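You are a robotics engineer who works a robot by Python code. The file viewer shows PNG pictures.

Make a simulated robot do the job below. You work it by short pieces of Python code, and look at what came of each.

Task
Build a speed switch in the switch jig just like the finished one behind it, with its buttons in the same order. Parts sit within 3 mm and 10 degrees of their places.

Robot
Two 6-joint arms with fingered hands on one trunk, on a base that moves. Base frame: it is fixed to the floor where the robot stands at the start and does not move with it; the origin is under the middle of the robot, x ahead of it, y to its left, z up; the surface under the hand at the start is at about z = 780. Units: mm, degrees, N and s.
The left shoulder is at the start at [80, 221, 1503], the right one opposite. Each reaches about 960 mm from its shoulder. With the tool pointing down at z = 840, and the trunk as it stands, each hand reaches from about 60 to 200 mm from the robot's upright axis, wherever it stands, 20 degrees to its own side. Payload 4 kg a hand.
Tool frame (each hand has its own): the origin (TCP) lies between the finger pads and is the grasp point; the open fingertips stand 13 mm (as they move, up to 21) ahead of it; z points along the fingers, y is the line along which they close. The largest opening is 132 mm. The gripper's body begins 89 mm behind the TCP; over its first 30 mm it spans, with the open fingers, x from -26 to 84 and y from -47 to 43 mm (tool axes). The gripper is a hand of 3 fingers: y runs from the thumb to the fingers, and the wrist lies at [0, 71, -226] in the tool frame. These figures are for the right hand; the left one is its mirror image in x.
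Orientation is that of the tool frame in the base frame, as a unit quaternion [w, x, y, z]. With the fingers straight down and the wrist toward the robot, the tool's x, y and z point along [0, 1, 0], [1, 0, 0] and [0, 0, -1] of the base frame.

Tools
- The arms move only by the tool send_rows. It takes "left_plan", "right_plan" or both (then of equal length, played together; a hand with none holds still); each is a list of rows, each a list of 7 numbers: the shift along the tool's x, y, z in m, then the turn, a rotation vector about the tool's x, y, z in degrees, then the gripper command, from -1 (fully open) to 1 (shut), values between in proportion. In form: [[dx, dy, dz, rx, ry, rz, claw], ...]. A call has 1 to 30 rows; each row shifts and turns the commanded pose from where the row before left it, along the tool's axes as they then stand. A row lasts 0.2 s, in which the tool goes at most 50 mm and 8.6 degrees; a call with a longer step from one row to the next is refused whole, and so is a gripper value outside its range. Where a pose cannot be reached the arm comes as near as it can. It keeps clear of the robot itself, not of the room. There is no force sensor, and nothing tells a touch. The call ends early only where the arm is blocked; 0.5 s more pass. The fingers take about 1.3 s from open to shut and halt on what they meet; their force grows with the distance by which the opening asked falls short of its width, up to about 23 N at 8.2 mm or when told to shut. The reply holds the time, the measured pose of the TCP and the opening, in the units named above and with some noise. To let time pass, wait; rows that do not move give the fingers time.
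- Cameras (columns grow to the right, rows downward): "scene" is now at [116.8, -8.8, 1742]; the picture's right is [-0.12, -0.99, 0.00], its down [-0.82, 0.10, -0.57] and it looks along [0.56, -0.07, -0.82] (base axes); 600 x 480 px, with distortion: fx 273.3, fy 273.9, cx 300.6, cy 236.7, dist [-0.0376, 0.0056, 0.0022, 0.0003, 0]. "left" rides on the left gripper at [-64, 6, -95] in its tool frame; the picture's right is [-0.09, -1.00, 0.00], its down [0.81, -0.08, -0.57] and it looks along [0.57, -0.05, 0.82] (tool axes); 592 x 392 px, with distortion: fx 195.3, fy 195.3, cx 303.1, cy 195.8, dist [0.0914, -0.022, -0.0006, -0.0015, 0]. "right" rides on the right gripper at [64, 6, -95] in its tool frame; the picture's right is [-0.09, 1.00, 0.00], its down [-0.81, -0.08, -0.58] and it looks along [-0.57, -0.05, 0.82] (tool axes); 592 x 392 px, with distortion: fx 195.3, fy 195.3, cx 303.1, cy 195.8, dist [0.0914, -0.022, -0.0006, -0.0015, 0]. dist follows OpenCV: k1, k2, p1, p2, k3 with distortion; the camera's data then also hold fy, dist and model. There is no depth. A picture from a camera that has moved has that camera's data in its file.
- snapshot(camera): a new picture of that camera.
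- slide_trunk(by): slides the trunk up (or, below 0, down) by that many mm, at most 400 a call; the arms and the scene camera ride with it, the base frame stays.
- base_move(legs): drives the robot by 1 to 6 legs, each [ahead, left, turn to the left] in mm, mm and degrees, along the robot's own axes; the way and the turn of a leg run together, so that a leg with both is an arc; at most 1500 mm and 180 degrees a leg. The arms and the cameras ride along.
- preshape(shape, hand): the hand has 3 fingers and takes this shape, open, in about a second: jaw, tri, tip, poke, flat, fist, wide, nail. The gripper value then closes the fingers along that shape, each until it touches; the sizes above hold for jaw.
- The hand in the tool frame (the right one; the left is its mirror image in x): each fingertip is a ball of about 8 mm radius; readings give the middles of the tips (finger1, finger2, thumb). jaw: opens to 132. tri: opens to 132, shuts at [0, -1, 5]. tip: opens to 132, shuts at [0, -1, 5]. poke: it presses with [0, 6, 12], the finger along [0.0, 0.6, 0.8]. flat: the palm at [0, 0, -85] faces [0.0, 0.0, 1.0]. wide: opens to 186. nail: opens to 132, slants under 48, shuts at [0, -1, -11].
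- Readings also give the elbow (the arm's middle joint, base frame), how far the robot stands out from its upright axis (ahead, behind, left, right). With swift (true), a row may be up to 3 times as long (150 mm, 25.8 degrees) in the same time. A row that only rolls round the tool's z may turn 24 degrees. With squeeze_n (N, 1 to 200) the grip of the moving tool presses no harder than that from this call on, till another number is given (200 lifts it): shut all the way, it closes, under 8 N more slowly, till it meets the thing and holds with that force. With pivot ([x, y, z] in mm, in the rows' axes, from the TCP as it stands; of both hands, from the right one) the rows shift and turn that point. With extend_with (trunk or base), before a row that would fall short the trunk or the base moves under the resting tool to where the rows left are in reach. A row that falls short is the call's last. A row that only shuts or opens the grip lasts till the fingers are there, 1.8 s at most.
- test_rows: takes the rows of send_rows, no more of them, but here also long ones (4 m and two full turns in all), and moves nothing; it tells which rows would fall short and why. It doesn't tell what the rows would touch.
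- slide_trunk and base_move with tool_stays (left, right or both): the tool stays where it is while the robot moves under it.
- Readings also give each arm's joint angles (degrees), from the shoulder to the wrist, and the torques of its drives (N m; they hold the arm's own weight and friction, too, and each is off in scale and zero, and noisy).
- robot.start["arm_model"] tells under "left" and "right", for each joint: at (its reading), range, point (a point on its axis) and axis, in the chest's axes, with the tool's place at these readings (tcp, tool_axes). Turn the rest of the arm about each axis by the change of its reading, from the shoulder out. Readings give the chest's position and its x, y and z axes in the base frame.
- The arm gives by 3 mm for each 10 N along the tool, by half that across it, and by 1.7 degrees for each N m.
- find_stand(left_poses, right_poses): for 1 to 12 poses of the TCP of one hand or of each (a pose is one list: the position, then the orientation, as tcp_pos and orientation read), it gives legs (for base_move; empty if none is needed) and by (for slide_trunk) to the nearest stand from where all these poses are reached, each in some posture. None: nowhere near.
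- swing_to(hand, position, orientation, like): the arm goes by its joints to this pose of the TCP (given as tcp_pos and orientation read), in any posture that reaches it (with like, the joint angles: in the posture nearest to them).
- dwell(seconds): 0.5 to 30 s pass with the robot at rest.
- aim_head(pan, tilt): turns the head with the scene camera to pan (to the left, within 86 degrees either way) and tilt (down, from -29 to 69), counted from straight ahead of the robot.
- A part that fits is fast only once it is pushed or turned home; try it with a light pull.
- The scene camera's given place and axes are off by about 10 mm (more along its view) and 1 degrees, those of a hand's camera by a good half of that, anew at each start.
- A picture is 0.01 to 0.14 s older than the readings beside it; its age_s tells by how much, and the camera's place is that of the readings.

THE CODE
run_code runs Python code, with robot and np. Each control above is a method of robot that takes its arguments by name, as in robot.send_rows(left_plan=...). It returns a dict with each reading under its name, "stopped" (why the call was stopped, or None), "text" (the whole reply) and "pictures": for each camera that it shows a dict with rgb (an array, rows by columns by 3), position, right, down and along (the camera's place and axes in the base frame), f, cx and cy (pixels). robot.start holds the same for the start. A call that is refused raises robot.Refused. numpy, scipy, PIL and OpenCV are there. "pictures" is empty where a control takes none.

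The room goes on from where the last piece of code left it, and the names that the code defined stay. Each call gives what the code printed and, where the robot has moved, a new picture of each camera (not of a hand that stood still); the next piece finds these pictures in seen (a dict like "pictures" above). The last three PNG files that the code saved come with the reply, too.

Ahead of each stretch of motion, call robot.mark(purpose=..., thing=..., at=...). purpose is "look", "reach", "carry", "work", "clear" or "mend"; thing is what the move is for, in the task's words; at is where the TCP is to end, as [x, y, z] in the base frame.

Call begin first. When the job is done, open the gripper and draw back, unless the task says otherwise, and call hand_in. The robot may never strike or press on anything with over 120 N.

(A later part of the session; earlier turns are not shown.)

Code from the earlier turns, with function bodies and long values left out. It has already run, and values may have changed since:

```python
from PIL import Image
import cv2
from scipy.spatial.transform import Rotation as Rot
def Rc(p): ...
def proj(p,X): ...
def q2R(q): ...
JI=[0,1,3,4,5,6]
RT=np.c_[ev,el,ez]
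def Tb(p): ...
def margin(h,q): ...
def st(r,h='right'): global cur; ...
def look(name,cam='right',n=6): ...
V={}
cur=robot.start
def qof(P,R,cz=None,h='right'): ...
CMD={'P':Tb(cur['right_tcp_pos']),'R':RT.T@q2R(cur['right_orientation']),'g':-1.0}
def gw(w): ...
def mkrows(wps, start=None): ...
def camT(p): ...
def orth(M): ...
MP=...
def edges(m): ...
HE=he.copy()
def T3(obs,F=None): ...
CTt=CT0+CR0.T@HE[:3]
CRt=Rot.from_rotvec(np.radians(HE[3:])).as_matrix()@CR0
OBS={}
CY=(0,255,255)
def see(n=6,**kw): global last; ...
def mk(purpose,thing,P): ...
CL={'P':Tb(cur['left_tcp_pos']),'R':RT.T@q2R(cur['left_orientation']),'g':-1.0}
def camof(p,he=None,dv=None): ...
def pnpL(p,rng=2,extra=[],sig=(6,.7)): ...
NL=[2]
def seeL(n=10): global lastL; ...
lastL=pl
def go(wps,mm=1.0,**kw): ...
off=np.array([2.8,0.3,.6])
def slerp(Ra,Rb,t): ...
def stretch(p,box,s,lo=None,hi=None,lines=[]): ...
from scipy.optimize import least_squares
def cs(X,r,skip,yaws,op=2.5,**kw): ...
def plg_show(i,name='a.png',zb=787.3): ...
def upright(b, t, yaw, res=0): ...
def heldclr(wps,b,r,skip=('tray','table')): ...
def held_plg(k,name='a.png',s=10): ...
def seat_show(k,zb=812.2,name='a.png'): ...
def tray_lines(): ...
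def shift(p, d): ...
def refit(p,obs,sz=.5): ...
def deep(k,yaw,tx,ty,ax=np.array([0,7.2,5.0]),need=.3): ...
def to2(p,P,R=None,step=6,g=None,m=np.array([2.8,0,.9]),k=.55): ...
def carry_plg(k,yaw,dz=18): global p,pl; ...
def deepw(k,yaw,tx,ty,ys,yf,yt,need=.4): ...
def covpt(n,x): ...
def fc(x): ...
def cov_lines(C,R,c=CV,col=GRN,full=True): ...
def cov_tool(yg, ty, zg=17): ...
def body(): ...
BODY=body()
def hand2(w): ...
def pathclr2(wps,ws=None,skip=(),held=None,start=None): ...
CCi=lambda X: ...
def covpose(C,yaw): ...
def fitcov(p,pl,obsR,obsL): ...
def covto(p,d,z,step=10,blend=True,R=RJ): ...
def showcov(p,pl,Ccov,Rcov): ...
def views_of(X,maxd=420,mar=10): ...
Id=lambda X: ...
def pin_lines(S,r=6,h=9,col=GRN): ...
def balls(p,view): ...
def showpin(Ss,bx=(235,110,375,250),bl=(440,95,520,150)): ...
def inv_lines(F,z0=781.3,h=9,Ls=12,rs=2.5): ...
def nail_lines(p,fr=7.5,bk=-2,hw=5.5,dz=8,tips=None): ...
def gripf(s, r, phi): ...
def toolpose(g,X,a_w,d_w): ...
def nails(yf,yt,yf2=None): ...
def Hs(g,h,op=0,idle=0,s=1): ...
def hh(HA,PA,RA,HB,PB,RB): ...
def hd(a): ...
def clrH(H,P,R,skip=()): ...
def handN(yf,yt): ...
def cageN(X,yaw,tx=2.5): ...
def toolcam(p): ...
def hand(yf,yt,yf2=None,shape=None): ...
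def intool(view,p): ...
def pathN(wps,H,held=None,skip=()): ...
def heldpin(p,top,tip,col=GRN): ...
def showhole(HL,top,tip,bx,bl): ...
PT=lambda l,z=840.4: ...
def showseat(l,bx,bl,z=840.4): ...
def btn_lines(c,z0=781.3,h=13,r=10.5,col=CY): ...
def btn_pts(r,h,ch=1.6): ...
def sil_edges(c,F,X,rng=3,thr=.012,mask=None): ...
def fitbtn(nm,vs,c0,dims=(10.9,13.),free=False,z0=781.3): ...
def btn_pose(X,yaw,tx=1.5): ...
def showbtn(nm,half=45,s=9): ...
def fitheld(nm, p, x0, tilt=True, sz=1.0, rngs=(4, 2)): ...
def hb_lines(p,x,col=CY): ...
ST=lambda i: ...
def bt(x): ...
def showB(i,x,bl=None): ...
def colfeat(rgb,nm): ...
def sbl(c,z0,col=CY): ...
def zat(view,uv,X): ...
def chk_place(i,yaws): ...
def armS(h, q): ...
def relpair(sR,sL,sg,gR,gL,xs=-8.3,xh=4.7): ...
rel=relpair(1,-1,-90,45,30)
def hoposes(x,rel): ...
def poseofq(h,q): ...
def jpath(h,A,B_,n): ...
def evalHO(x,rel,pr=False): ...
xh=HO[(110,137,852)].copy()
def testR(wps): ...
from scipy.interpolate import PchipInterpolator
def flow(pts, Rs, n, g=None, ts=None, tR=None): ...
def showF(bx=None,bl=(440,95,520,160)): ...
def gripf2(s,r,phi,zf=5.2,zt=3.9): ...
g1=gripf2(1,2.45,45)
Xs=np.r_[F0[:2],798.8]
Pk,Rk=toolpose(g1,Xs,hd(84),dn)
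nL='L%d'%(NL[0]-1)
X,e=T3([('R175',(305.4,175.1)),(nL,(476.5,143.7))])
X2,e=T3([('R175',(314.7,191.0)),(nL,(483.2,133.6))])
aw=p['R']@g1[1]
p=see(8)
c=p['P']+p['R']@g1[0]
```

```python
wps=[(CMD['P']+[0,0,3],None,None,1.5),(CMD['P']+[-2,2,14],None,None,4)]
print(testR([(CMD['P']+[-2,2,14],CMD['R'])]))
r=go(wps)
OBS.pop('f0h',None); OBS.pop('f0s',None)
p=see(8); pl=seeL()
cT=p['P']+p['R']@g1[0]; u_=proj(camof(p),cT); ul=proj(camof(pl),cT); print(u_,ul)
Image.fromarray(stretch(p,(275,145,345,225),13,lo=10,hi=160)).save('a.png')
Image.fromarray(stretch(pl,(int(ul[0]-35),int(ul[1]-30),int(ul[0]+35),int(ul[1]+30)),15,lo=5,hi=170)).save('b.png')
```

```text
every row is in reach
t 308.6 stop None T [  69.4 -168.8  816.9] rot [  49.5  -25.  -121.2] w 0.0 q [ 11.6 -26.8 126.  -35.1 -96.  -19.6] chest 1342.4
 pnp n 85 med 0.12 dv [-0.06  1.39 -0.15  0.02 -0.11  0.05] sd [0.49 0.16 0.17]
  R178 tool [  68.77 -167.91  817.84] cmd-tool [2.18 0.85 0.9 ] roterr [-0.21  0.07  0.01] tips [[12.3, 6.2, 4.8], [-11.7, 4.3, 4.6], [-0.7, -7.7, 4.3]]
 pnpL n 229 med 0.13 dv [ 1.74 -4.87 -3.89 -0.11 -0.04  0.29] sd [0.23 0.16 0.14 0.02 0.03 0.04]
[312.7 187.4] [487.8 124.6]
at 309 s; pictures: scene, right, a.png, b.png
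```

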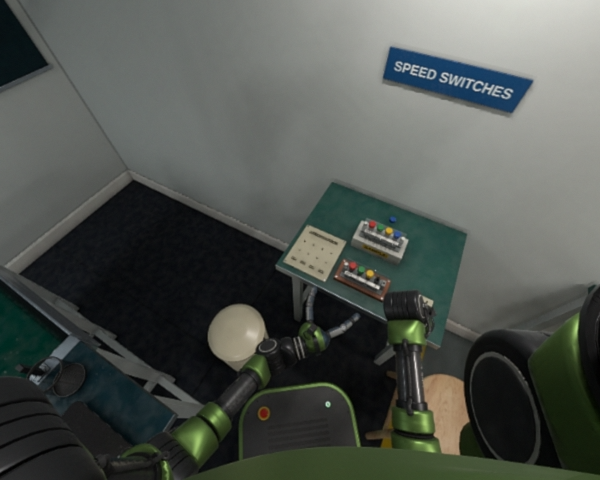

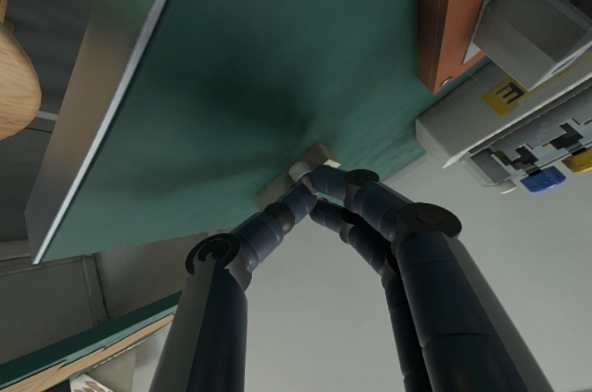

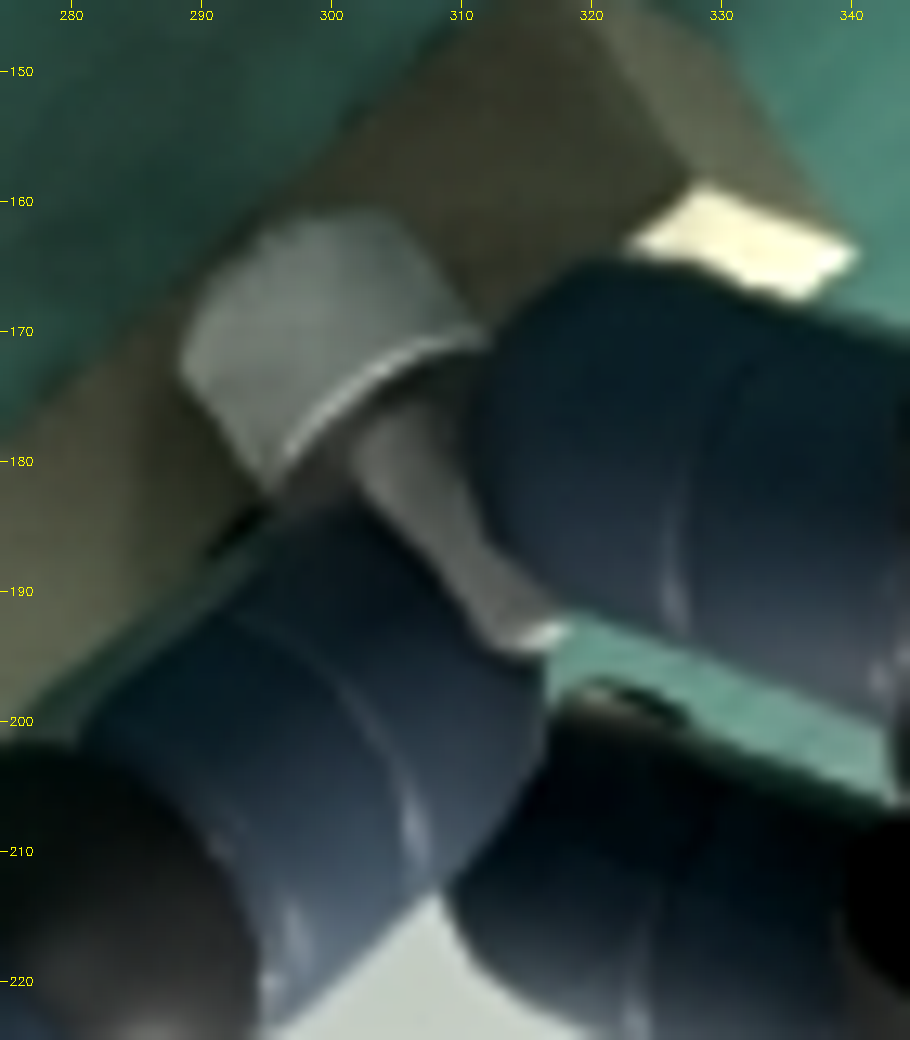

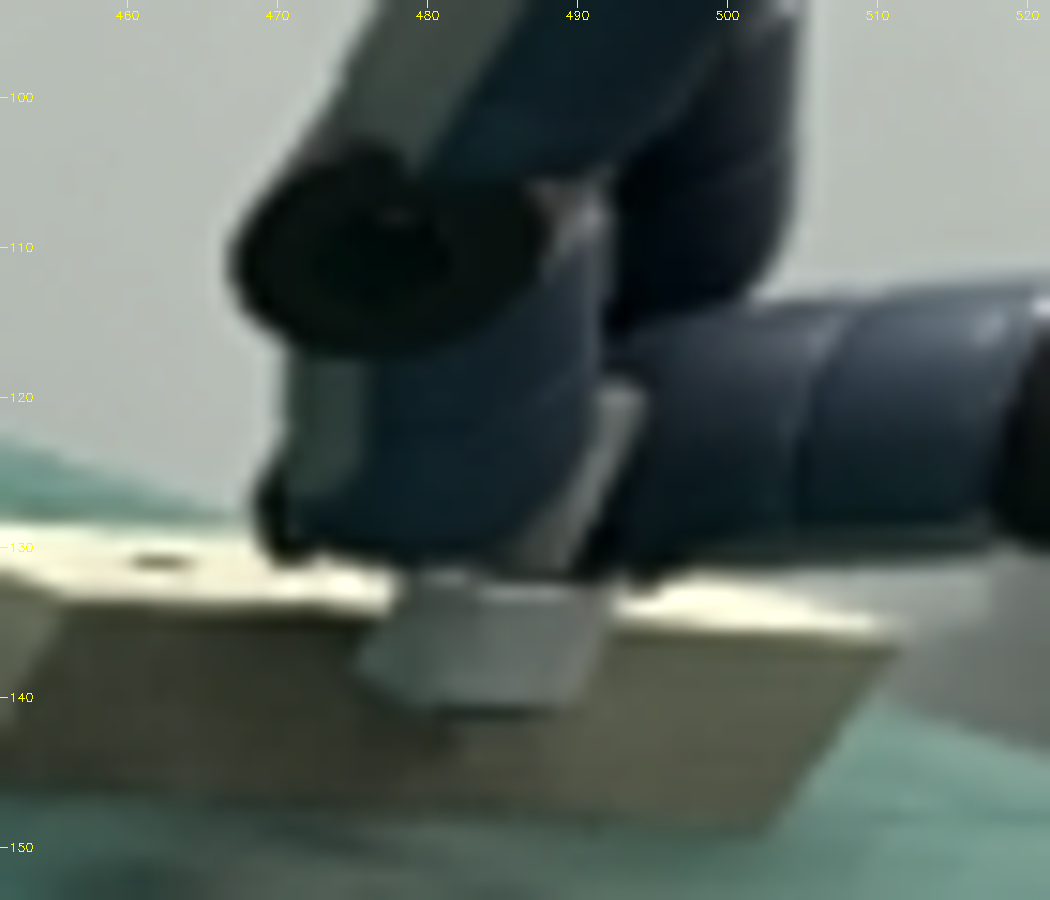

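```python
def pinpts(x,s):
    a=np.array([x[3],x[4],1.]); a/=np.linalg.norm(a); return x[:3]+a*s,a   # x[:3]: underside centre, a: head->tip (world)
cR_,cL_=camof(p),camof(pl)
ob=[(cR_,0,(304.3,177.3),.5),(cR_,-8,(296.4,167.0),.5),(cR_,11.7,(315.5,193.5),.5),(cL_,0,(485.2,132.3),.5),(cL_,-8,(482.6,138.9),.7),(cL_,11.7,(492.9,119.5),.5)]
def f(x):
    r=[(proj(c,pinpts(x,s)[0]+(x[5:8] if c is cL_ else 0))-np.array(uv))/sg for c,s,uv,sg in ob]
    return np.r_[np.concatenate(r),x[5:8]/.5]
s=least_squares(f,np.r_[cT-[0,0,7.5],0,0,0,0,0]); xp=s.x; print(xp,f(xp).round(1),np.sqrt(np.diag(np.linalg.inv(s.jac.T@s.jac))))
U,a=pinpts(xp,0); Ut=p['R'].T@(U-p['P']); at=p['R'].T@a
print('underside (tool)',Ut,'axis tip->head',-at,'plan',g1[0]+g1[2]*8.3,g1[2], 'angle',np.degrees(np.arccos(-at@g1[2])))
topT,tipT=Ut-at*9.1,Ut+at*11.9
L=heldpin(p,topT,tipT)
Image.fromarray(stretch(p,(275,145,345,225),13,lo=10,hi=160,lines=L)).save('a.png')
Image.fromarray(stretch(pl,(int(ul[0]-35),int(ul[1]-30),int(ul[0]+35),int(ul[1]+30)),15,lo=5,hi=170,lines=L)).save('b.png')
t=p['tips']; A,F_=t[2],t[0]; aa=(F_-A)/np.linalg.norm(F_-A); print('pinch line pt',(A+F_)/2,aa,'s on shank',((A+F_)/2-Ut)@at,'dist',np.cross((A+F_)/2-Ut,at))
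```

```text
[  65.37 -164.12  804.21    0.03    0.06    0.26    0.21    0.29] [-0.2  0.3  0.9 -0.  -0.1 -0.2  1.9 -0.9 -0.7  1.  -1.   0.9  0.5  0.4  0.6] [1.01 0.49 0.4  0.05 0.03 0.46 0.48 0.35]
underside (tool) [11.85 -4.51  7.15] axis tip->head [ 0.54 -0.5   0.68] plan [10.84 -3.63 10.42] [ 0.56 -0.44  0.71] angle 3.933274214101365
pinch line pt [ 5.8  -0.75  4.55] [0.68 0.73 0.03] s on shank 6.89214981303569 dist [-1.27 -2.72 -0.99]
at 309 s; pictures: a.png, b.png
```

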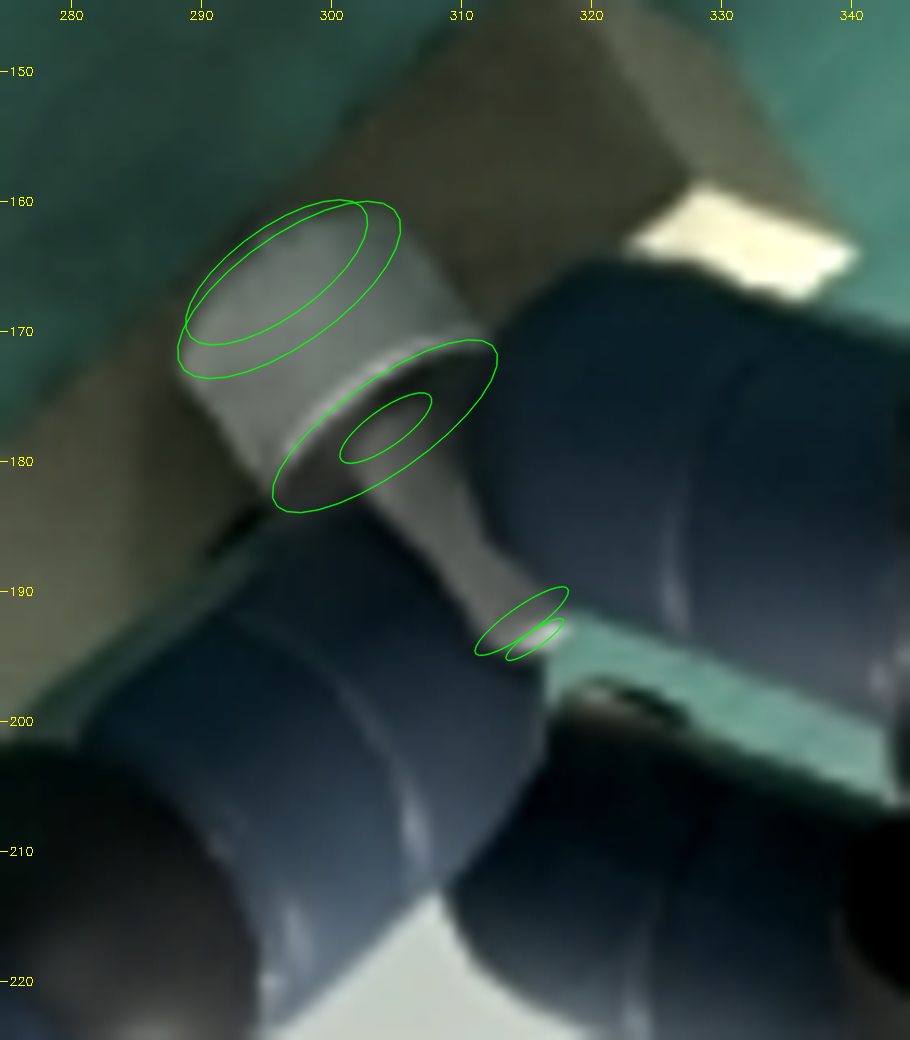

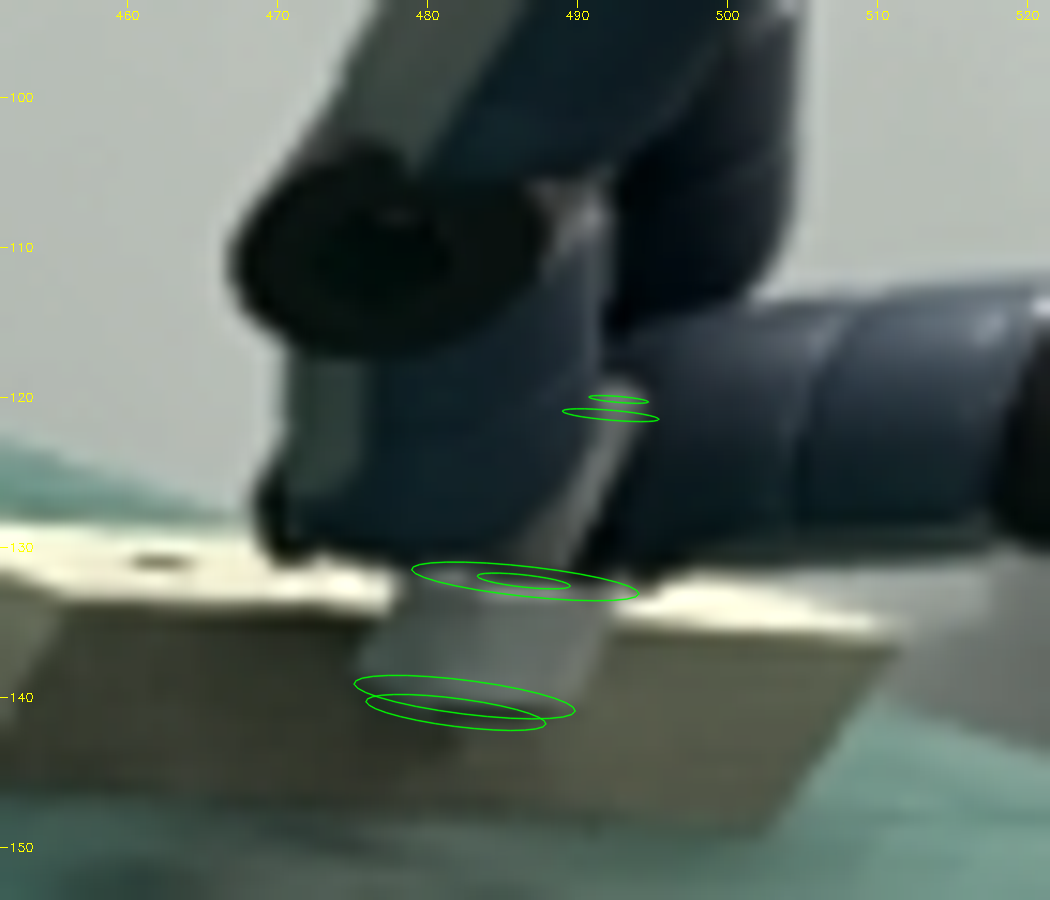

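```python
(PRh,RRh),(PLh,RLh),uw=hoposes(xh,rel)
print(PRh,RRh,PLh,RLh,uw,sep='\n'); evalHO(xh,rel,True)
gR,gL=rel[0],rel[1]
print('pinch axis R',RRh@gR[1],'L',RLh@gL[1])
print('OBS',list(OBS)); print(CTt,CRt); print('HE',HE)
print(BODY)
print(V['L1']['fix'],V['L1']['tcp'],V['L1']['quat'],lastL['tcp'],lastL['quat'],cur['left_fingertips'],cur['left_shape'])
```

```text
[125.13 133.67 847.15]
[[ 0.57  0.82  0.1 ]
 [ 0.35 -0.35  0.87]
 [ 0.75 -0.46 -0.48]]
[133.27 158.75 852.76]
[[ 0.84  0.32  0.44]
 [ 0.48 -0.08 -0.87]
 [-0.24  0.94 -0.22]]
[0.07 0.96 0.28]
X [130. 148. 852.] u [0.07 0.96 0.28] m 13 30 (17.7, 'jb2') (17.3, 'tpega2') qR [  20.    8.   80.   85. -102.   38.] qL [-17.  39.  39.  39. -85. -80.] zR [ 0.1   0.87 -0.48] zL [ 0.44 -0.87 -0.22]
pinch axis R [ 1.   -0.09  0.05] L [-0.07 -0.27  0.96]
OBS ['table', 'jig', 'tray', 'ped', 'sample', 'samplebtn', 'wall', 'longslot', 'post1', 'post-1', 'peg0', 'rim0', 'peg1', 'rim1', 'peg2', 'rim2', 'peg3', 'rim3', 'trim0', 'trim1', 'trim2', 'trim3', 'tpega0', 'tpega1', 'tpega2', 'tpega3', 'tpegb0', 'tpegb1', 'tpegb2', 'tpegb3', 'c3', 'c2', 'c0', 'c1', 'tbrim', 'jbar', 'jpb3', 'jps3', 'jpb2', 'jps2', 'jpb1', 'jps1', 'jpb0', 'jps0', 'holder', 'jcover', 'pinL', 'bblue', 'jb0', 'jb1', 'jb2']
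[ 69.7    0.91 -91.18] [[-0.1   1.    0.01]
 [-0.81 -0.07 -0.59]
 [-0.58 -0.06  0.81]]
HE [-4.88 -5.97 -0.14  0.81  0.3   0.05]
[[ -15.    -35.   -100.     13.  ]
 [ -15.    -35.   -125.     13.  ]
 [ -15.      0.   -100.     13.  ]
 [ -15.      0.   -125.     13.  ]
 [ -15.     32.   -100.     13.  ]
 [ -15.     32.   -125.     13.  ]
 [  15.    -35.   -100.     13.  ]
 [  15.    -35.   -125.     13.  ]
 [  15.      0.   -100.     13.  ]
 [  15.      0.   -125.     13.  ]
 [  15.     32.   -100.     13.  ]
 [  15.     32.   -125.     13.  ]
 [  45.    -35.   -100.     13.  ]
 [  45.    -35.   -125.     13.  ]
 [  45.      0.   -100.     13.  ]
 [  45.      0.   -125.     13.  ]
 [  45.     32.   -100.     13.  ]
 [  45.     32.   -125.     13.  ]
 [  72.    -35.   -100.     13.  ]
 [  72.    -35.   -125.     13.  ]
 [  72.      0.   -100.     13.  ]
 [  72.      0.   -125.     13.  ]
 [  72.     32.   -100.     13.  ]
 [  72.     32.   -125.     13.  ]
 [   0.      0.   -140.     45.  ]
 [   0.     17.75 -161.5    45.  ]
 [   0.     35.5  -183.     45.  ]
 [   0.     53.25 -204.5    45.  ]
 [   0.     71.   -226.     45.  ]]
(array([-136.65,   60.1 ,  849.2 ]), array([[-0.1 , -0.99,  0.09],
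       [-0.54, -0.02, -0.84],
       [ 0.84, -0.14, -0.53]])) [611.8  87.  790.9] [ 0.7   0.17  0.67 -0.17] [611.   87.3 790.6] [ 0.7   0.17  0.67 -0.17] [[-11.9, 74.0, 4.3], [12.2, 73.7, 4.2], [-0.5, -74.9, 4.6]] jaw
at 309 s; pictures: none, as the robot has not moved
```

```python
def readL(): return Tb(cur['left_tcp_pos']),RT.T@q2R(cur['left_orientation'])
PLr,RLr=readL(); c=camof(pl); CTL=RLr.T@(c['position']-PLr); CRL=Rc(c)@RLr
print(PLr,CL['P'],CTL,CRL,sep='\n')
def HL_(w):
    H=hand(7.9+w/2,-8.9-w/2,shape='jaw'); return np.r_[H,nails(7.9+w/2,-8.9-w/2),BODY*[-1,1,1,1]]
def HR_(): return np.r_[hand(6.2,-7.7,4.3,shape='tip'),nails(6.2,-7.7,4.3),BODY,[np.r_[topT+(tipT-topT)*.2,7.5]]]
# left path
A1=(CL['P']+[-45,5,10],CL['R']); A2=(CL['P']+[-45,70,110],CL['R'])
PLw=PLh.copy()
for t in (0,.25,.5,.75,1):
    q=qof(*A2,h='left')*(1-t)+qof(PLh,RLh,h='left')*t; print(t,q[JI].round(0),poseofq('left',q)[0].round(0))
for t in (0,.25,.5,.75,1):
    q=qof(CMD['P'],CMD['R'])*(1-t)+qof(PRh,RRh)*t; print(t,q[JI].round(0),poseofq('right',q)[0].round(0),(poseofq('right',q)[1]@-at).round(2))
print(np.degrees(Rot.from_matrix(CL['R'].T@RLh).magnitude()),np.degrees(Rot.from_matrix(CMD['R'].T@RRh).magnitude()))
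```

```text
[-39.8   43.52 790.6 ]
[-38.02  44.27 790.8 ]
[-59.53   2.28 -92.89]
[[-0.09 -1.    0.  ]
 [ 0.81 -0.08 -0.58]
 [ 0.57 -0.05  0.82]]
0 [-23. -24. 104.  99. -58. -15.] [-83. 115. 901.]
0.25 [-22.  -9.  88.  84. -65. -31.] [ -3. 111. 866.]
0.5 [-20.   7.  71.  69. -72. -47.] [ 66. 112. 845.]
0.75 [-19.  23.  55.  54. -78. -64.] [113. 127. 838.]
1 [-17.  39.  39.  39. -85. -80.] [133. 159. 853.]
0 [ 11. -26. 125. -35. -97. -19.] [  71. -167.  819.] [-0.03 -0.06 -1.  ]
0.25 [ 13. -18. 114.  -5. -98.  -5.] [ 79. -76. 755.] [-0.18  0.43 -0.88]
0.5 [ 16.  -9. 103.  25. -99.   9.] [ 85.  13. 739.] [-0.24  0.8  -0.55]
0.75 [  18.   -1.   91.   55. -101.   24.] [ 98.  88. 772.] [-0.19  0.98 -0.11]
1 [  20.    8.   80.   85. -102.   38.] [125. 134. 847.] [-0.04  0.95  0.3 ]
97.25120797544912 127.1017479667501
at 309 s; pictures: none, as the robot has not moved
```

```python
def ease(n): 
    t=np.linspace(0,1,n+1)[1:]; return .5*t+.5*(3*t*t-2*t**3)
def flow2(pts,Ra,Rb,n,r0=0.,r1=1.,g=None):
    pts=np.array(pts,float); d=np.r_[0,np.cumsum(np.linalg.norm(np.diff(pts,axis=0),axis=1))]; cv=PchipInterpolator(d/d[-1],pts)
    return [(cv(t),slerp(Ra,Rb,float(np.clip((t-r0)/(r1-r0),0,1))),None if g is None else g(t),50,8.59) for t in ease(n)]
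n=24
PRa=PRh+off+[-2,-36,4]
wR=flow2([CMD['P'],CMD['P']+[4,12,40],[88,-90,895],[108,10,900],PRa],CMD['R'],RRh,n,0.03,.97)
wL=flow2([CL['P'],CL['P']+[-25,4,22],[-55,100,885],[40,170,900],[115,178,880],PLh+[2,0,0]],CL['R'],RLh,n,.12,.95,g=lambda t: -1+(gw(22)+1)*min(1,t/.7))
rR,pR,eR=mkrows(wR); rL,pL,eL=mkrows(wL,CL); print(len(rR),len(rL))
print('R',' '.join('%d:%s'%clrH(HR_(),P-off,R) for P,R in pR)); print([round(margin('right',qof(P,R))) for P,R in pR])
print('L',' '.join('%d:%s'%clrH(HL_((1-row[6])*66),P,R) for row,(P,R) in zip(rL,pL))); print([round(margin('left',qof(P,R,h='left'))) for P,R in pL])
print('pair',[round(hh(HR_(),P-off,R,HL_((1-row[6])*66),P2,R2)) for row,(P,R),(P2,R2) in zip(rL,pR,pL)])
print(robot.test_rows(left_plan=rL,right_plan=rR)['text'][:600])
```

```text
24 24
R 14:holder 20:holder 28:holder 37:holder 46:holder 57:jcover 50:jcover 45:jcover 44:jps3 37:jps3 36:jb2 33:jb2 31:jb2 32:jb2 34:jb1 34:jb1 34:jb1 30:jb0 27:jb0 26:jcover 21:jcover 18:jcover 18:jcover 20:jcover
[17, 13, 9, 3, -3, -9, -15, -20, -24, -26, -27, -26, -25, -22, -19, -15, -12, -8, -4, 0, 3, 6, 8, 8]
L 4:table 15:table 25:table 32:table 45:table 61:table 79:table 87:table 90:table 90:table 86:table 80:table 73:table 67:table 66:table 60:trim2 49:trim2 43:trim2 40:trim2 38:tpega2 33:tpega2 27:tpega2 20:tpega2 15:tpegb2
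[43, 44, 45, 47, 48, 48, 49, 45, 39, 33, 28, 24, 21, 18, 17, 17, 17, 18, 20, 22, 24, 26, 29, 31]
pair [79, 90, 99, 106, 114, 123, 129, 136, 145, 155, 163, 168, 159, 148, 136, 122, 108, 95, 81, 70, 58, 43, 30, 19]
right hand would fall short: row 5, 6, 7, 8, 9, 10, 11, 12, 13, 14, 15, 16, 17, 18, 19, 20, 21, 23 (row 5: joint 5 at its end (1 is at the shoulder); short by 4.0 mm and 1.0 degrees; another posture of the arm reaches the last pose; with extend_with the robot looks for a place from which the rows are in reach)
left fingertips at the last pose, as now bent (base frame): [[824.0, 107.0, 925.0], [847.0, 110.0, 919.0], [796.0, 138.0, 781.0]]
right fingertips at the last pose, as now bent (base frame): [[798.0, 75.0, 853.0], [780.0, 74.0, 837.0], [781.0, 82.0, 851.0]]
at 309 s; pictures: scene
```

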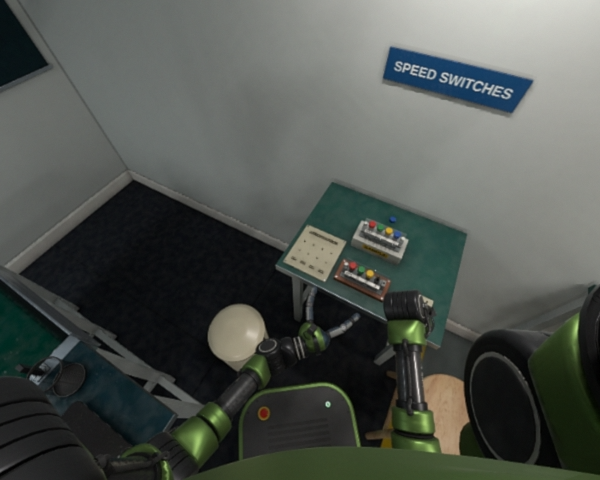

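```python
def wristpath(h,pts,A,B_,n,bump=(0,0,0),r0=0.,r1=1.):
    qa,qb=qof(*A,h=h),qof(*B_,h=h); pts=np.array(pts,float); d=np.r_[0,np.cumsum(np.linalg.norm(np.diff(pts,axis=0),axis=1))]; cv=PchipInterpolator(d/d[-1],pts); out=[]; JI_=np.array(JI)
    for t in ease(n):
        s=float(np.clip((t-r0)/(r1-r0),0,1)); q=qa+(qb-qa)*s; q[JI_[3:]]+=np.array(bump)*np.sin(np.pi*s)
        def f(x):
            qq=q.copy(); qq[JI_[:3]]=x; return poseofq(h,qq)[0]-cv(t)
        x=least_squares(f,q[JI_[:3]]).x; q[JI_[:3]]=x; P,R=poseofq(h,q); out.append((P,R))
    out[-1]=B_
    return out
PRa=PRh+off+[-2,-36,0]
pp=wristpath('right',[CMD['P'],CMD['P']+[4,16,32],[88,-90,878],[108,10,885],PRa],(CMD['P'],CMD['R']),(PRa,RRh),n)
wR=[(P,R,None,50,8.59) for P,R in pp]
rR,pR,eR=mkrows(wR); print(len(rR))
print('R',' '.join('%d:%s'%clrH(HR_(),P-off,R) for P,R in pR)); print([round(margin('right',qof(P,R))) for P,R in pR])
print('turn',[round(float(np.linalg.norm(r_[3:6])),1) for r_ in rR]); print('step',[round(float(np.linalg.norm(r_[:3])*1000)) for r_ in rR])
print('pair',[round(hh(HR_(),P-off,R,HL_((1-row[6])*66),P2,R2)) for row,(P,R),(P2,R2) in zip(rL,pR,pL)])
print(robot.test_rows(left_plan=rL,right_plan=rR)['text'][:400])
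```

```text
24
R 14:holder 18:holder 25:holder 32:holder 42:holder 43:jcover 33:jcover 28:jcover 28:jps3 22:jps3 22:jps3 20:jb2 16:jb2 18:jb2 20:jb1 22:jb1 21:jb0 20:jb0 20:jb0 19:jcover 14:jcover 15:jcover 16:jcover 19:jcover
[18, 18, 16, 15, 14, 13, 13, 12, 13, 14, 14, 13, 13, 12, 12, 11, 11, 11, 10, 10, 9, 9, 9, 8]
turn [4.0, 4.6, 5.1, 5.5, 5.7, 5.9, 6.0, 6.1, 6.3, 6.4, 6.4, 6.5, 6.5, 6.5, 6.5, 6.5, 6.6, 6.7, 6.7, 6.6, 6.3, 5.9, 5.3, 4.7]
step [8, 9, 10, 10, 11, 13, 15, 16, 15, 15, 16, 16, 16, 16, 15, 14, 14, 14, 13, 12, 12, 10, 9, 8]
pair [80, 84, 88, 85, 87, 90, 93, 96, 101, 108, 116, 124, 133, 142, 135, 122, 107, 94, 83, 73, 61, 46, 32, 21]
right hand would fall short: row 3, 4, 5, 6 (row 3: the arm would meet the robot's body; short by 8.0 mm and 4.0 degrees; another posture of the arm reaches the last pose; with extend_with the robot looks for a place from which the rows are in reach)
left fingertips at the last pose, as now bent (base frame): [[824.0, 107.0, 925.0], [847.0, 110.0, 919.0], [796.0, 138.0, 781.0]]
right fingertips at
at 309 s; pictures: scene
```

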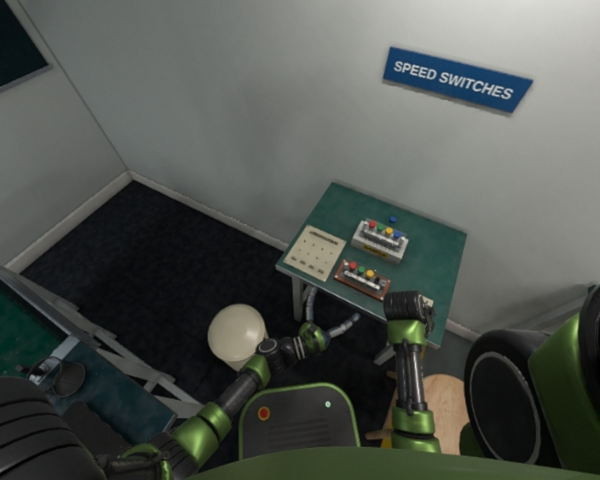

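```python
print([qof(P,R)[JI].round(0).tolist() for P,R in pR[:9]])
for dv_,v2,bump in ((15,110,(0,0,0)),(25,125,(0,0,0)),(15,110,(0,8,0)),(25,125,(0,8,0)),(35,135,(0,5,0))):
    pp=wristpath('right',[CMD['P'],CMD['P']+[dv_,14,32],[v2,-90,882],[122,10,893],PRa],(CMD['P'],CMD['R']),(PRa,RRh),n,bump=bump)
    wR=[(P,R,None,50,8.59) for P,R in pp]; rR,pR,eR=mkrows(wR)
    print(dv_,v2,bump,len(rR),'R',' '.join('%d:%s'%clrH(HR_(),P-off,R) for P,R in pR)); print([round(margin('right',qof(P,R))) for P,R in pR])
    print(robot.test_rows(right_plan=rR)['text'][:130])
```

```text
[[12.0, -26.0, 127.0, -32.0, -97.0, -18.0], [13.0, -26.0, 129.0, -29.0, -97.0, -16.0], [15.0, -26.0, 131.0, -25.0, -98.0, -14.0], [16.0, -26.0, 132.0, -21.0, -98.0, -12.0], [18.0, -26.0, 133.0, -16.0, -98.0, -10.0], [19.0, -25.0, 134.0, -11.0, -99.0, -7.0], [20.0, -25.0, 134.0, -5.0, -99.0, -5.0], [21.0, -24.0, 135.0, 0.0, -100.0, -2.0], [22.0, -22.0, 134.0, 6.0, -100.0, 1.0]]
15 110 (0, 0, 0) 24 R 11:holder 14:holder 20:holder 29:holder 39:holder 47:jcover 38:jcover 32:jcover 32:jcover 34:jcover 29:jps3 27:jps3 24:jb2 26:jb2 29:jb1 31:jb1 31:jb0 29:jb0 27:jb0 26:jcover 20:jcover 18:jcover 18:jcover 19:jcover
[18, 18, 17, 16, 15, 15, 14, 14, 15, 14, 14, 13, 13, 12, 12, 11, 11, 11, 10, 10, 9, 9, 9, 8]
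right hand would fall short: row 3, 4, 5, 6 (row 3: the arm would meet the robot's body; short by 8.0 mm and 4.0 degrees; another 
25 125 (0, 0, 0) 24 R 9:holder 11:holder 17:holder 26:holder 36:holder 46:holder 41:jcover 35:jcover 35:jcover 35:jcover 31:jps3 27:jps3 24:jb2 26:jb2 30:jb1 31:jb1 32:jb0 29:jb0 27:jb0 25:jcover 19:jcover 17:jcover 17:jcover 19:jcover
[18, 18, 17, 17, 17, 16, 16, 15, 15, 14, 14, 13, 13, 12, 12, 11, 11, 11, 10, 10, 9, 9, 9, 8]
right hand would fall short: row 3, 4, 5, 6 (row 3: the arm would meet the robot's body; short by 9.0 mm and 4.0 degrees; another 
15 110 (0, 8, 0) 24 R 11:holder 14:holder 20:holder 29:holder 39:holder 47:jcover 38:jcover 32:jcover 32:jcover 30:jcover 26:jps3 23:jps3 21:jb2 25:jb2 28:jb1 30:jb1 31:jb0 29:jb0 27:jb0 26:jcover 20:jcover 18:jcover 18:jcover 19:jcover
[19, 19, 17, 16, 15, 14, 14, 14, 15, 15, 16, 18, 19, 20, 19, 18, 17, 15, 14, 13, 11, 10, 9, 8]
right hand would fall short: row 3, 4, 5, 6, 8, 10 (row 3: the arm would meet the robot's body; short by 10.0 mm and 5.0 degrees; 
25 125 (0, 8, 0) 24 R 9:holder 11:holder 17:holder 26:holder 36:holder 45:holder 41:jcover 36:jcover 36:jcover 30:jcover 27:jps3 23:jps3 21:jb2 24:jb2 28:jb1 30:jb1 31:jb0 28:jb0 27:jb0 25:jcover 19:jcover 17:jcover 17:jcover 19:jcover
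[19, 19, 18, 17, 16, 16, 16, 16, 16, 17, 17, 18, 20, 20, 19, 18, 17, 15, 14, 13, 11, 10, 9, 8]
right hand would fall short: row 3, 4, 5, 6 (row 3: the arm would meet the robot's body; short by 11.0 mm and 5.0 degrees; another
35 135 (0, 5, 0) 24 R 8:holder 8:holder 14:holder 23:holder 32:holder 42:holder 46:jcover 41:jcover 40:jcover 33:jcover 30:jps3 24:jps3 23:jb2 25:jb2 29:jb2 31:jb1 32:jb0 29:jb0 27:jb0 25:jcover 19:jcover 17:jcover 17:jcover 19:jcover
[18, 19, 19, 18, 18, 17, 17, 17, 18, 18, 19, 18, 18, 17, 16, 15, 15, 14, 13, 12, 11, 10, 9, 8]
right hand would fall short: row 3, 4, 5, 6 (row 3: the arm would meet the robot's body; short by 11.0 mm and 5.0 degrees; another
at 309 s; pictures: scene
```

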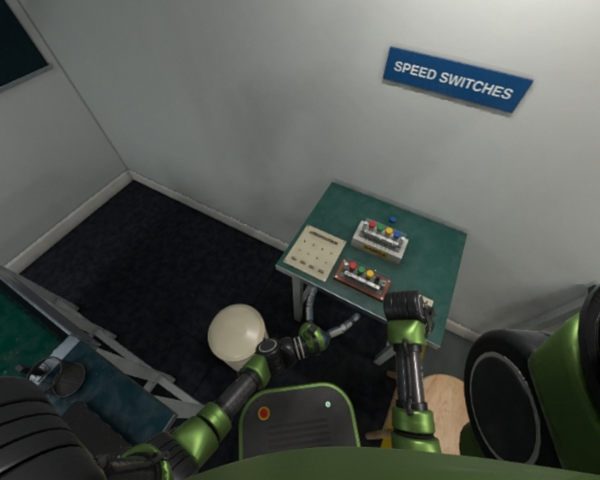

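```python
for d1,bump in (([0,30,25],(0,0,0)),([0,30,25],(15,0,0)),([0,30,25],(-15,0,0)),([0,30,25],(0,-6,0)),([-10,30,25],(0,-6,0))):
    pp=wristpath('right',[CMD['P'],CMD['P']+d1,[95,-80,878],[118,10,893],PRa],(CMD['P'],CMD['R']),(PRa,RRh),n,bump=bump)
    wR=[(P,R,None,50,8.59) for P,R in pp]; rR,pR,eR=mkrows(wR)
    print(d1,bump,len(rR),'R',' '.join('%d:%s'%clrH(HR_(),P-off,R) for P,R in pR)); print([round(margin('right',qof(P,R))) for P,R in pR]); print([qof(P,R)[JI][:2].round(1).tolist() for P,R in pR[:9]])
    print(robot.test_rows(right_plan=rR)['text'][:130])
```

```text
[0, 30, 25] (0, 0, 0) 24 R 13:holder 16:holder 22:holder 30:holder 38:jcover 29:jcover 22:jcover 21:jcover 25:jps3 24:jps3 23:jps3 23:jb2 22:jb2 26:jb2 29:jb1 30:jb1 30:jb0 28:jb0 27:jb0 25:jcover 20:jcover 18:jcover 18:jcover 19:jcover
[18, 18, 17, 16, 15, 14, 14, 14, 14, 14, 14, 13, 13, 12, 12, 11, 11, 11, 10, 10, 9, 9, 9, 8]
[[11.5, -26.0], [12.2, -26.1], [13.1, -26.1], [14.0, -26.1], [15.2, -25.9], [16.6, -25.2], [18.1, -24.2], [19.6, -22.9], [21.0, -21.5]]
right hand would fall short: row 5, 6, 7, 8, 9, 10, 19, 20, 21, 22, 24 (row 5: the arm would meet the robot's body; short by 11.0 
[0, 30, 25] (15, 0, 0) 24 R 13:holder 16:holder 23:holder 30:holder 38:jcover 28:jcover 22:jcover 23:jcover 26:jps3 27:jps3 24:jps3 23:jb2 25:jb2 29:jb2 31:jb1 33:jb1 32:jb0 30:jb0 29:jb0 25:jcover 19:jcover 18:jcover 18:jcover 19:jcover
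[18, 18, 17, 16, 14, 14, 14, 14, 15, 14, 14, 13, 13, 12, 12, 12, 11, 11, 10, 10, 9, 9, 9, 8]
[[12.2, -26.0], [13.8, -26.0], [15.7, -26.1], [17.9, -26.0], [20.2, -25.8], [22.6, -25.2], [25.1, -24.2], [27.3, -23.0], [29.2, -21.6]]
right hand would fall short: row 3, 4, 5, 6, 7, 8, 9, 10, 11, 19, 20, 21, 22, 24 (row 3: the arm would meet the robot's body; shor
[0, 30, 25] (-15, 0, 0) 24 R 13:holder 16:holder 21:holder 30:holder 38:jcover 31:jcover 23:jcover 20:jcover 23:jcover 22:jps3 23:jps3 23:jb2 20:jb2 24:jb2 26:jb1 28:jb1 28:jb0 26:jb0 25:jb0 26:jb0 20:jcover 18:jcover 18:jcover 19:jcover
[18, 18, 17, 17, 16, 15, 14, 14, 14, 14, 14, 13, 13, 12, 12, 11, 11, 11, 10, 10, 9, 9, 9, 8]
[[10.7, -26.0], [10.6, -26.2], [10.4, -26.2], [10.3, -26.2], [10.3, -26.0], [10.6, -25.3], [11.1, -24.3], [11.8, -22.9], [12.6, -21.5]]
every row is in reach
right fingertips at the last pose, as now bent (base frame): [[798.0, 75.0, 850.0], [780.0, 73.0, 834.0], [7
[0, 30, 25] (0, -6, 0) 24 R 13:holder 16:holder 22:holder 30:holder 38:jcover 29:jcover 22:jcover 21:jcover 24:jps3 24:jps3 25:jps3 24:jb2 24:jb2 27:jb2 30:jb1 31:jb1 31:jb0 28:jb0 27:jb0 25:jcover 20:jcover 18:jcover 18:jcover 19:jcover
[18, 17, 16, 15, 14, 13, 12, 11, 10, 9, 8, 7, 7, 7, 7, 7, 7, 7, 7, 8, 8, 8, 8, 8]
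[[11.4, -25.8], [12.1, -25.7], [13.0, -25.5], [13.9, -25.2], [15.1, -24.6], [16.5, -23.7], [18.0, -22.3], [19.6, -20.8], [21.1, -19.1]]
right hand would fall short: row 5, 6, 7, 8 (row 5: the arm would meet the robot's body; short by 6.0 mm and 3.0 degrees; another 
[-10, 30, 25] (0, -6, 0) 24 R 16:table 22:holder 29:holder 35:holder 39:jcover 30:jcover 23:jcover 21:jcover 25:jps3 24:jps3 25:jps3 25:jb2 24:jb2 27:jb2 30:jb1 31:jb1 31:jb0 29:jb0 27:jb0 26:jcover 20:jcover 18:jcover 18:jcover 19:jcover
[18, 17, 16, 15, 14, 13, 12, 11, 10, 9, 8, 7, 7, 7, 7, 7, 7, 7, 7, 8, 8, 8, 8, 8]
[[11.2, -26.3], [11.7, -26.6], [12.4, -26.7], [13.3, -26.6], [14.6, -26.0], [16.2, -24.9], [18.0, -23.3], [19.8, -21.4], [21.4, -19.5]]
right hand would fall short: row 5, 6, 7, 8 (row 5: the arm would meet the robot's body; short by 9.0 mm and 5.0 degrees; another
at 309 s; pictures: scene
```

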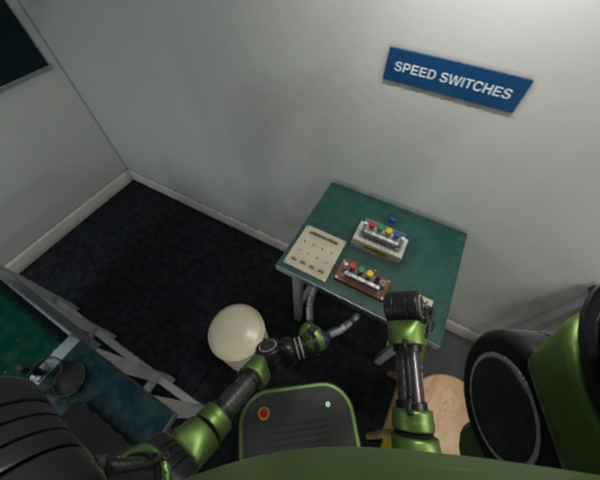

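```python
pp=wristpath('right',[CMD['P'],CMD['P']+[0,28,27],[95,-80,882],[118,10,895],PRa],(CMD['P'],CMD['R']),(PRa,RRh),n,bump=(-16,0,0))
wR=[(P,R,None,50,8.59) for P,R in pp]; rR,pR,eR=mkrows(wR)
print(len(rR),'R',' '.join('%d:%s'%clrH(HR_(),P-off,R) for P,R in pR))
print('pair',[round(hh(HR_(),P-off,R,HL_((1-row[6])*66),P2,R2)) for row,(P,R),(P2,R2) in zip(rL,pR,pL)])
t=robot.test_rows(left_plan=rL,right_plan=rR)['text']; print(t[:100])
assert t.startswith('every row') and len(rR)==len(rL)
pl0=pl
mk('mend','screw (cover pin) that fell',PRa-off)
r=robot.send_rows(left_plan=rL,right_plan=rR); CMD.update(eR); CL.update(eL); st(r); st(r,'left')
if r['stopped']: print(r['text'])
p=see(8)
q=look('L%d'%NL[0],'left',n=8)
Image.fromarray(cv2.resize(q['rgb'],None,fx=2,fy=2,interpolation=cv2.INTER_CUBIC)).save('b.png')
Image.fromarray(stretch(p,(255,115,365,235),9,lo=10,hi=230,lines=heldpin(p,topT,tipT))).save('a.png')
```

```text
24 R 13:holder 16:holder 22:holder 31:holder 40:jcover 34:jcover 26:jcover 24:jcover 27:jcover 25:jps3 26:jb2 25:jb2 23:jb2 25:jb2 28:jb1 30:jb1 29:jb0 27:jb0 26:jb0 26:jb0 21:jcover 18:jcover 18:jcover 19:jcover
pair [76, 77, 78, 75, 77, 80, 85, 89, 93, 98, 103, 110, 117, 125, 128, 125, 110, 96, 83, 71, 59, 44, 31, 21]
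every row is in reach
left fingertips at the last pose, as now bent (base frame): [[824.0, 107.0, 92
t 314.6 stop None T [127.4  96.  845.3] rot [ 16.8 -76.5 124.8] w 0.0 q [  25.8    5.5   82.7   85.  -107.2   37.9] chest 1342.7
t 314.6 stop None T [134.7 158.1 852.7] rot [-72.7  59.2 107. ] w 20.8 q [-17.3  37.7  42.2  38.9 -86.1 -78.3] chest 1342.7
 pnp n 174 med 0.11 dv [-0.5   1.62  1.36 -0.09  0.01  0.08] sd [0.15 0.13 0.17]
  R179 tool [124.58  96.61 846.15] cmd-tool [1.35 1.36 1.61] roterr [-0.06 -0.05 -0.19] tips [[12.3, 6.2, 4.8], [-11.7, 4.3, 4.6], [-0.6, -5.2, 3.1]]
at 315 s; pictures: scene, right, left, b.png, a.png
```

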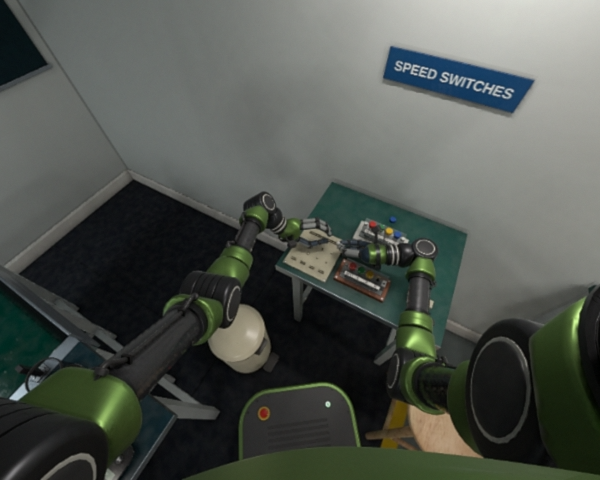

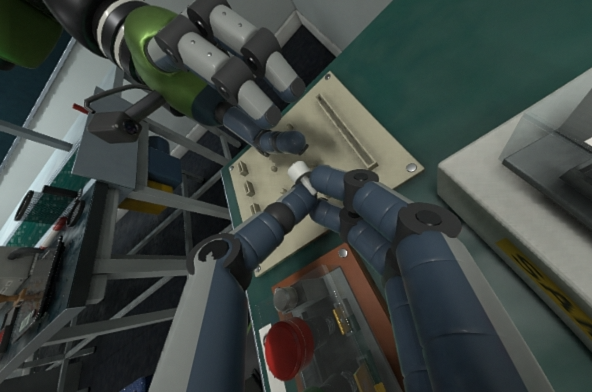

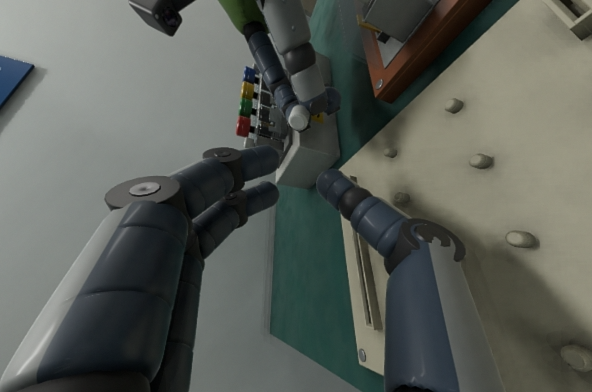

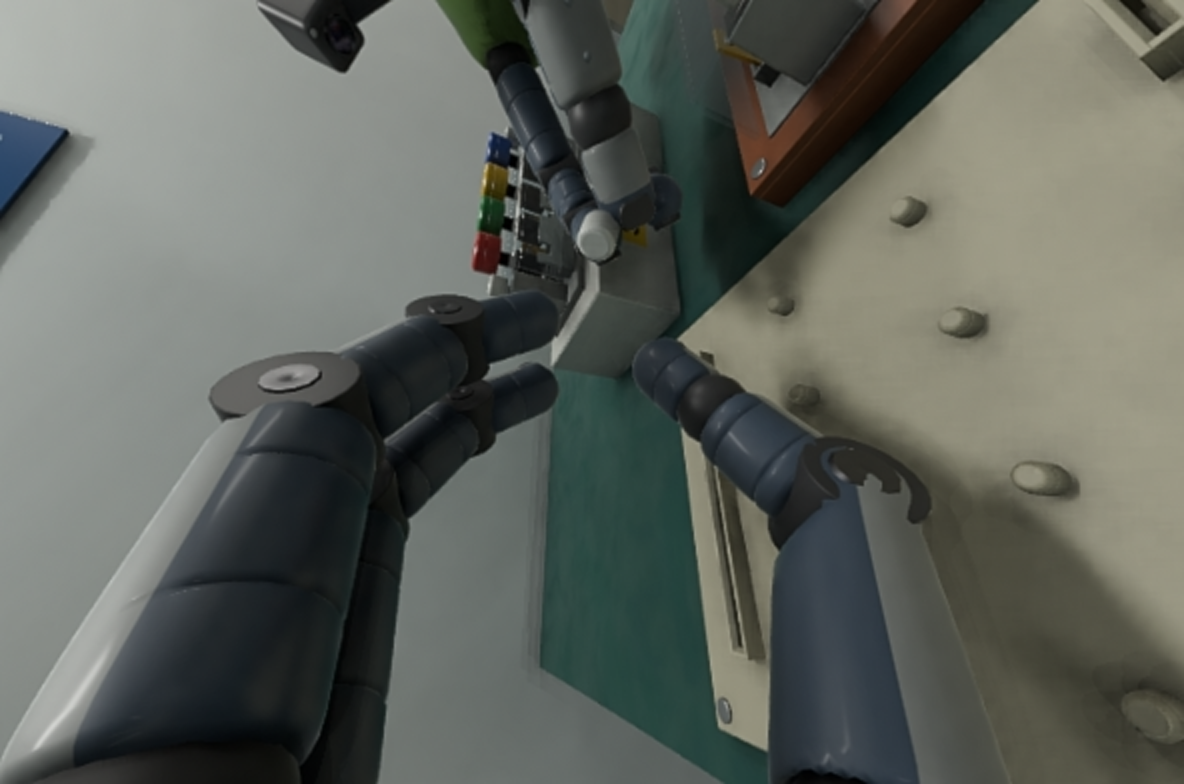

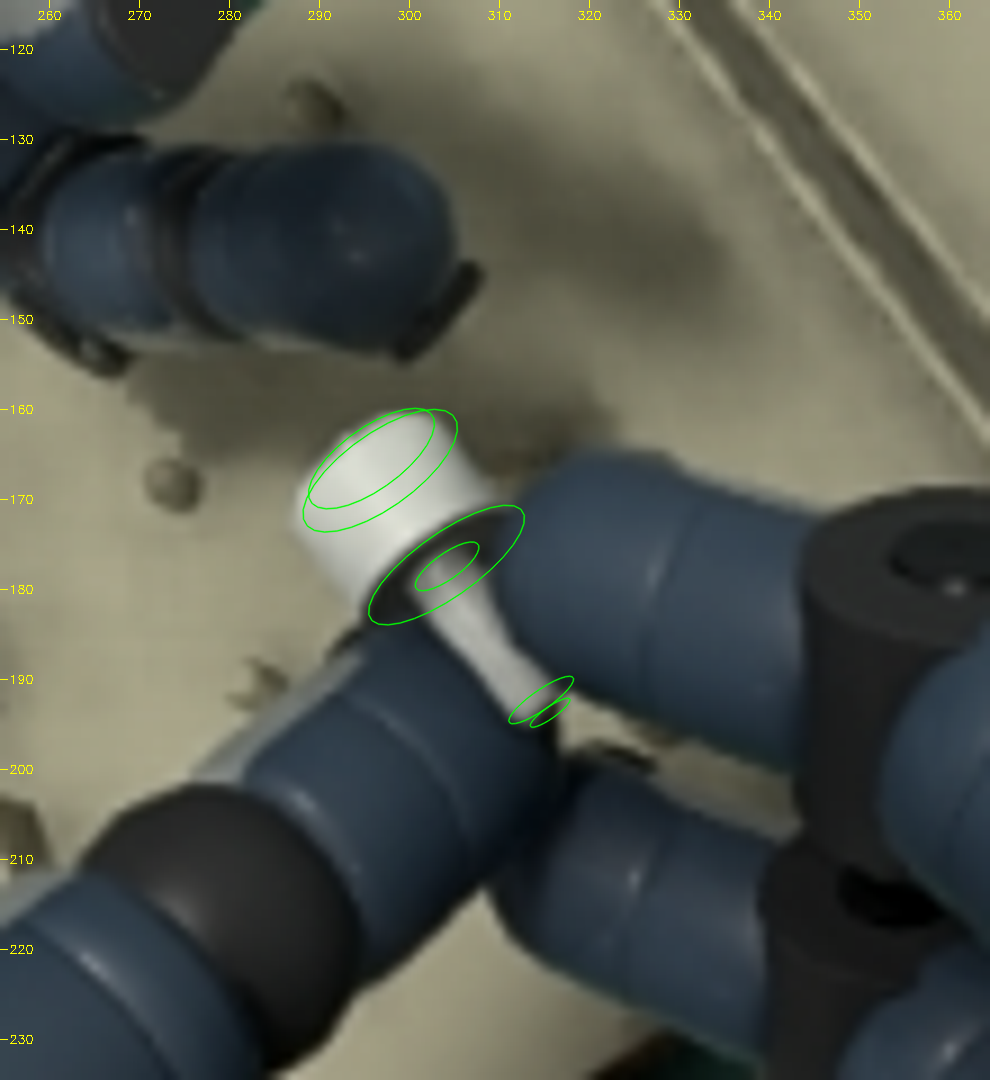

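```python
def seeL2(n=8,rng=4,sig=(1.5,.15),right=True):
    global lastL
    nm='L%d'%NL[0]; NL[0]+=1; q=look(nm,'left',n=n); P,R=readL()
    # camera pose as given with the picture (averaged), corrected by the mount error found while parked
    c,Rg=camT(q); Rg=orth(Rg); q['fix']=(c+Rg.T@HEL[0],HEL[1]@Rg); q['dv']=np.zeros(6); q['tips']=np.array(cur['left_fingertips']); q['w']=cur['left_grip_width']; q['cmd']=(CL['P'].copy(),CL['R'].copy())
    m=np.zeros((392,592),np.uint8); cc=camof(q); t=q['tips']
    Hw=[(P+R@s[:3],s[3]) for s in hand(t[:2,1].mean(),t[2][1],shape='jaw')]
    if right:
        t=last['tips']; Hw+=[(last['P']+last['R']@s[:3],s[3]) for s in np.r_[hand(t[0][1],t[2][1],t[1][1]),BODY]]
    for X,r_ in Hw:
        d=(X-cc['position'])@cc['along']; u_=proj(cc,X)
        if d>15 and abs(u_).max()<2000 and np.linalg.norm(X-cc['position'])<2.4*d: cv2.circle(m,(int(u_[0]),int(u_[1])),int(195*(r_+3)/d*1.25),1,-1)
    q['mask']=m; pnpL(q,rng=rng,sig=sig); cc=camof(q); q['R']=Rc(cc).T@CRL; q['P']=cc['position']-q['R']@CTL
    print(' ',nm,'tool',q['P'],'read',P,'cmd-tool',CL['P']-q['P'],'roterr',Rot.from_matrix(q['R']@CL['R'].T).as_rotvec(degrees=True),'tips',q['tips'].tolist())
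    lastL=q; return q
c0,Rg0=camT(pl0); Rg0=orth(Rg0); ct=camof(pl0); HEL=(Rg0@(ct['position']-c0),Rc(ct)@Rg0.T); print(HEL[0],Rot.from_matrix(HEL[1]).as_rotvec(degrees=True))
pl=seeL2()
EL=[(np.linspace(e[0][0],e[0][1],30),CY) for e in edges(MP) if e[2]!='ji']
Image.fromarray(stretch(pl,(200,0,592,392),3,lo=0,hi=220,lines=EL+balls(pl,pl)+balls(p,pl)+heldpin(p,topT,tipT))).save('a.png')
Image.fromarray(stretch(pl,(245,85,355,215),9,lo=0,hi=200,lines=balls(pl,pl)+balls(p,pl)+heldpin(p,topT,tipT))).save('b.png')
Image.fromarray(stretch(p,(215,50,335,180),9,lo=0,hi=220,lines=balls(pl,p))).save('c.png')
```

```text
[4.53 2.2  4.05] [-0.16  0.28  0.4 ]
 pnpL n 89 med 0.08 dv [-0.06  0.3   1.75  0.13  0.06  0.02] sd [0.45 0.5  0.42 0.09 0.1  0.11]
  L144 tool [134.06 158.89 853.67] read [134.72 158.1  852.7 ] cmd-tool [ 1.21 -0.14 -0.91] roterr [ 0.03  0.42 -0.13] tips [[-12.5, 18.8, 5.7], [12.3, 18.8, 4.6], [-0.2, -20.2, 3.6]]
at 315 s; pictures: a.png, b.png, c.png
```

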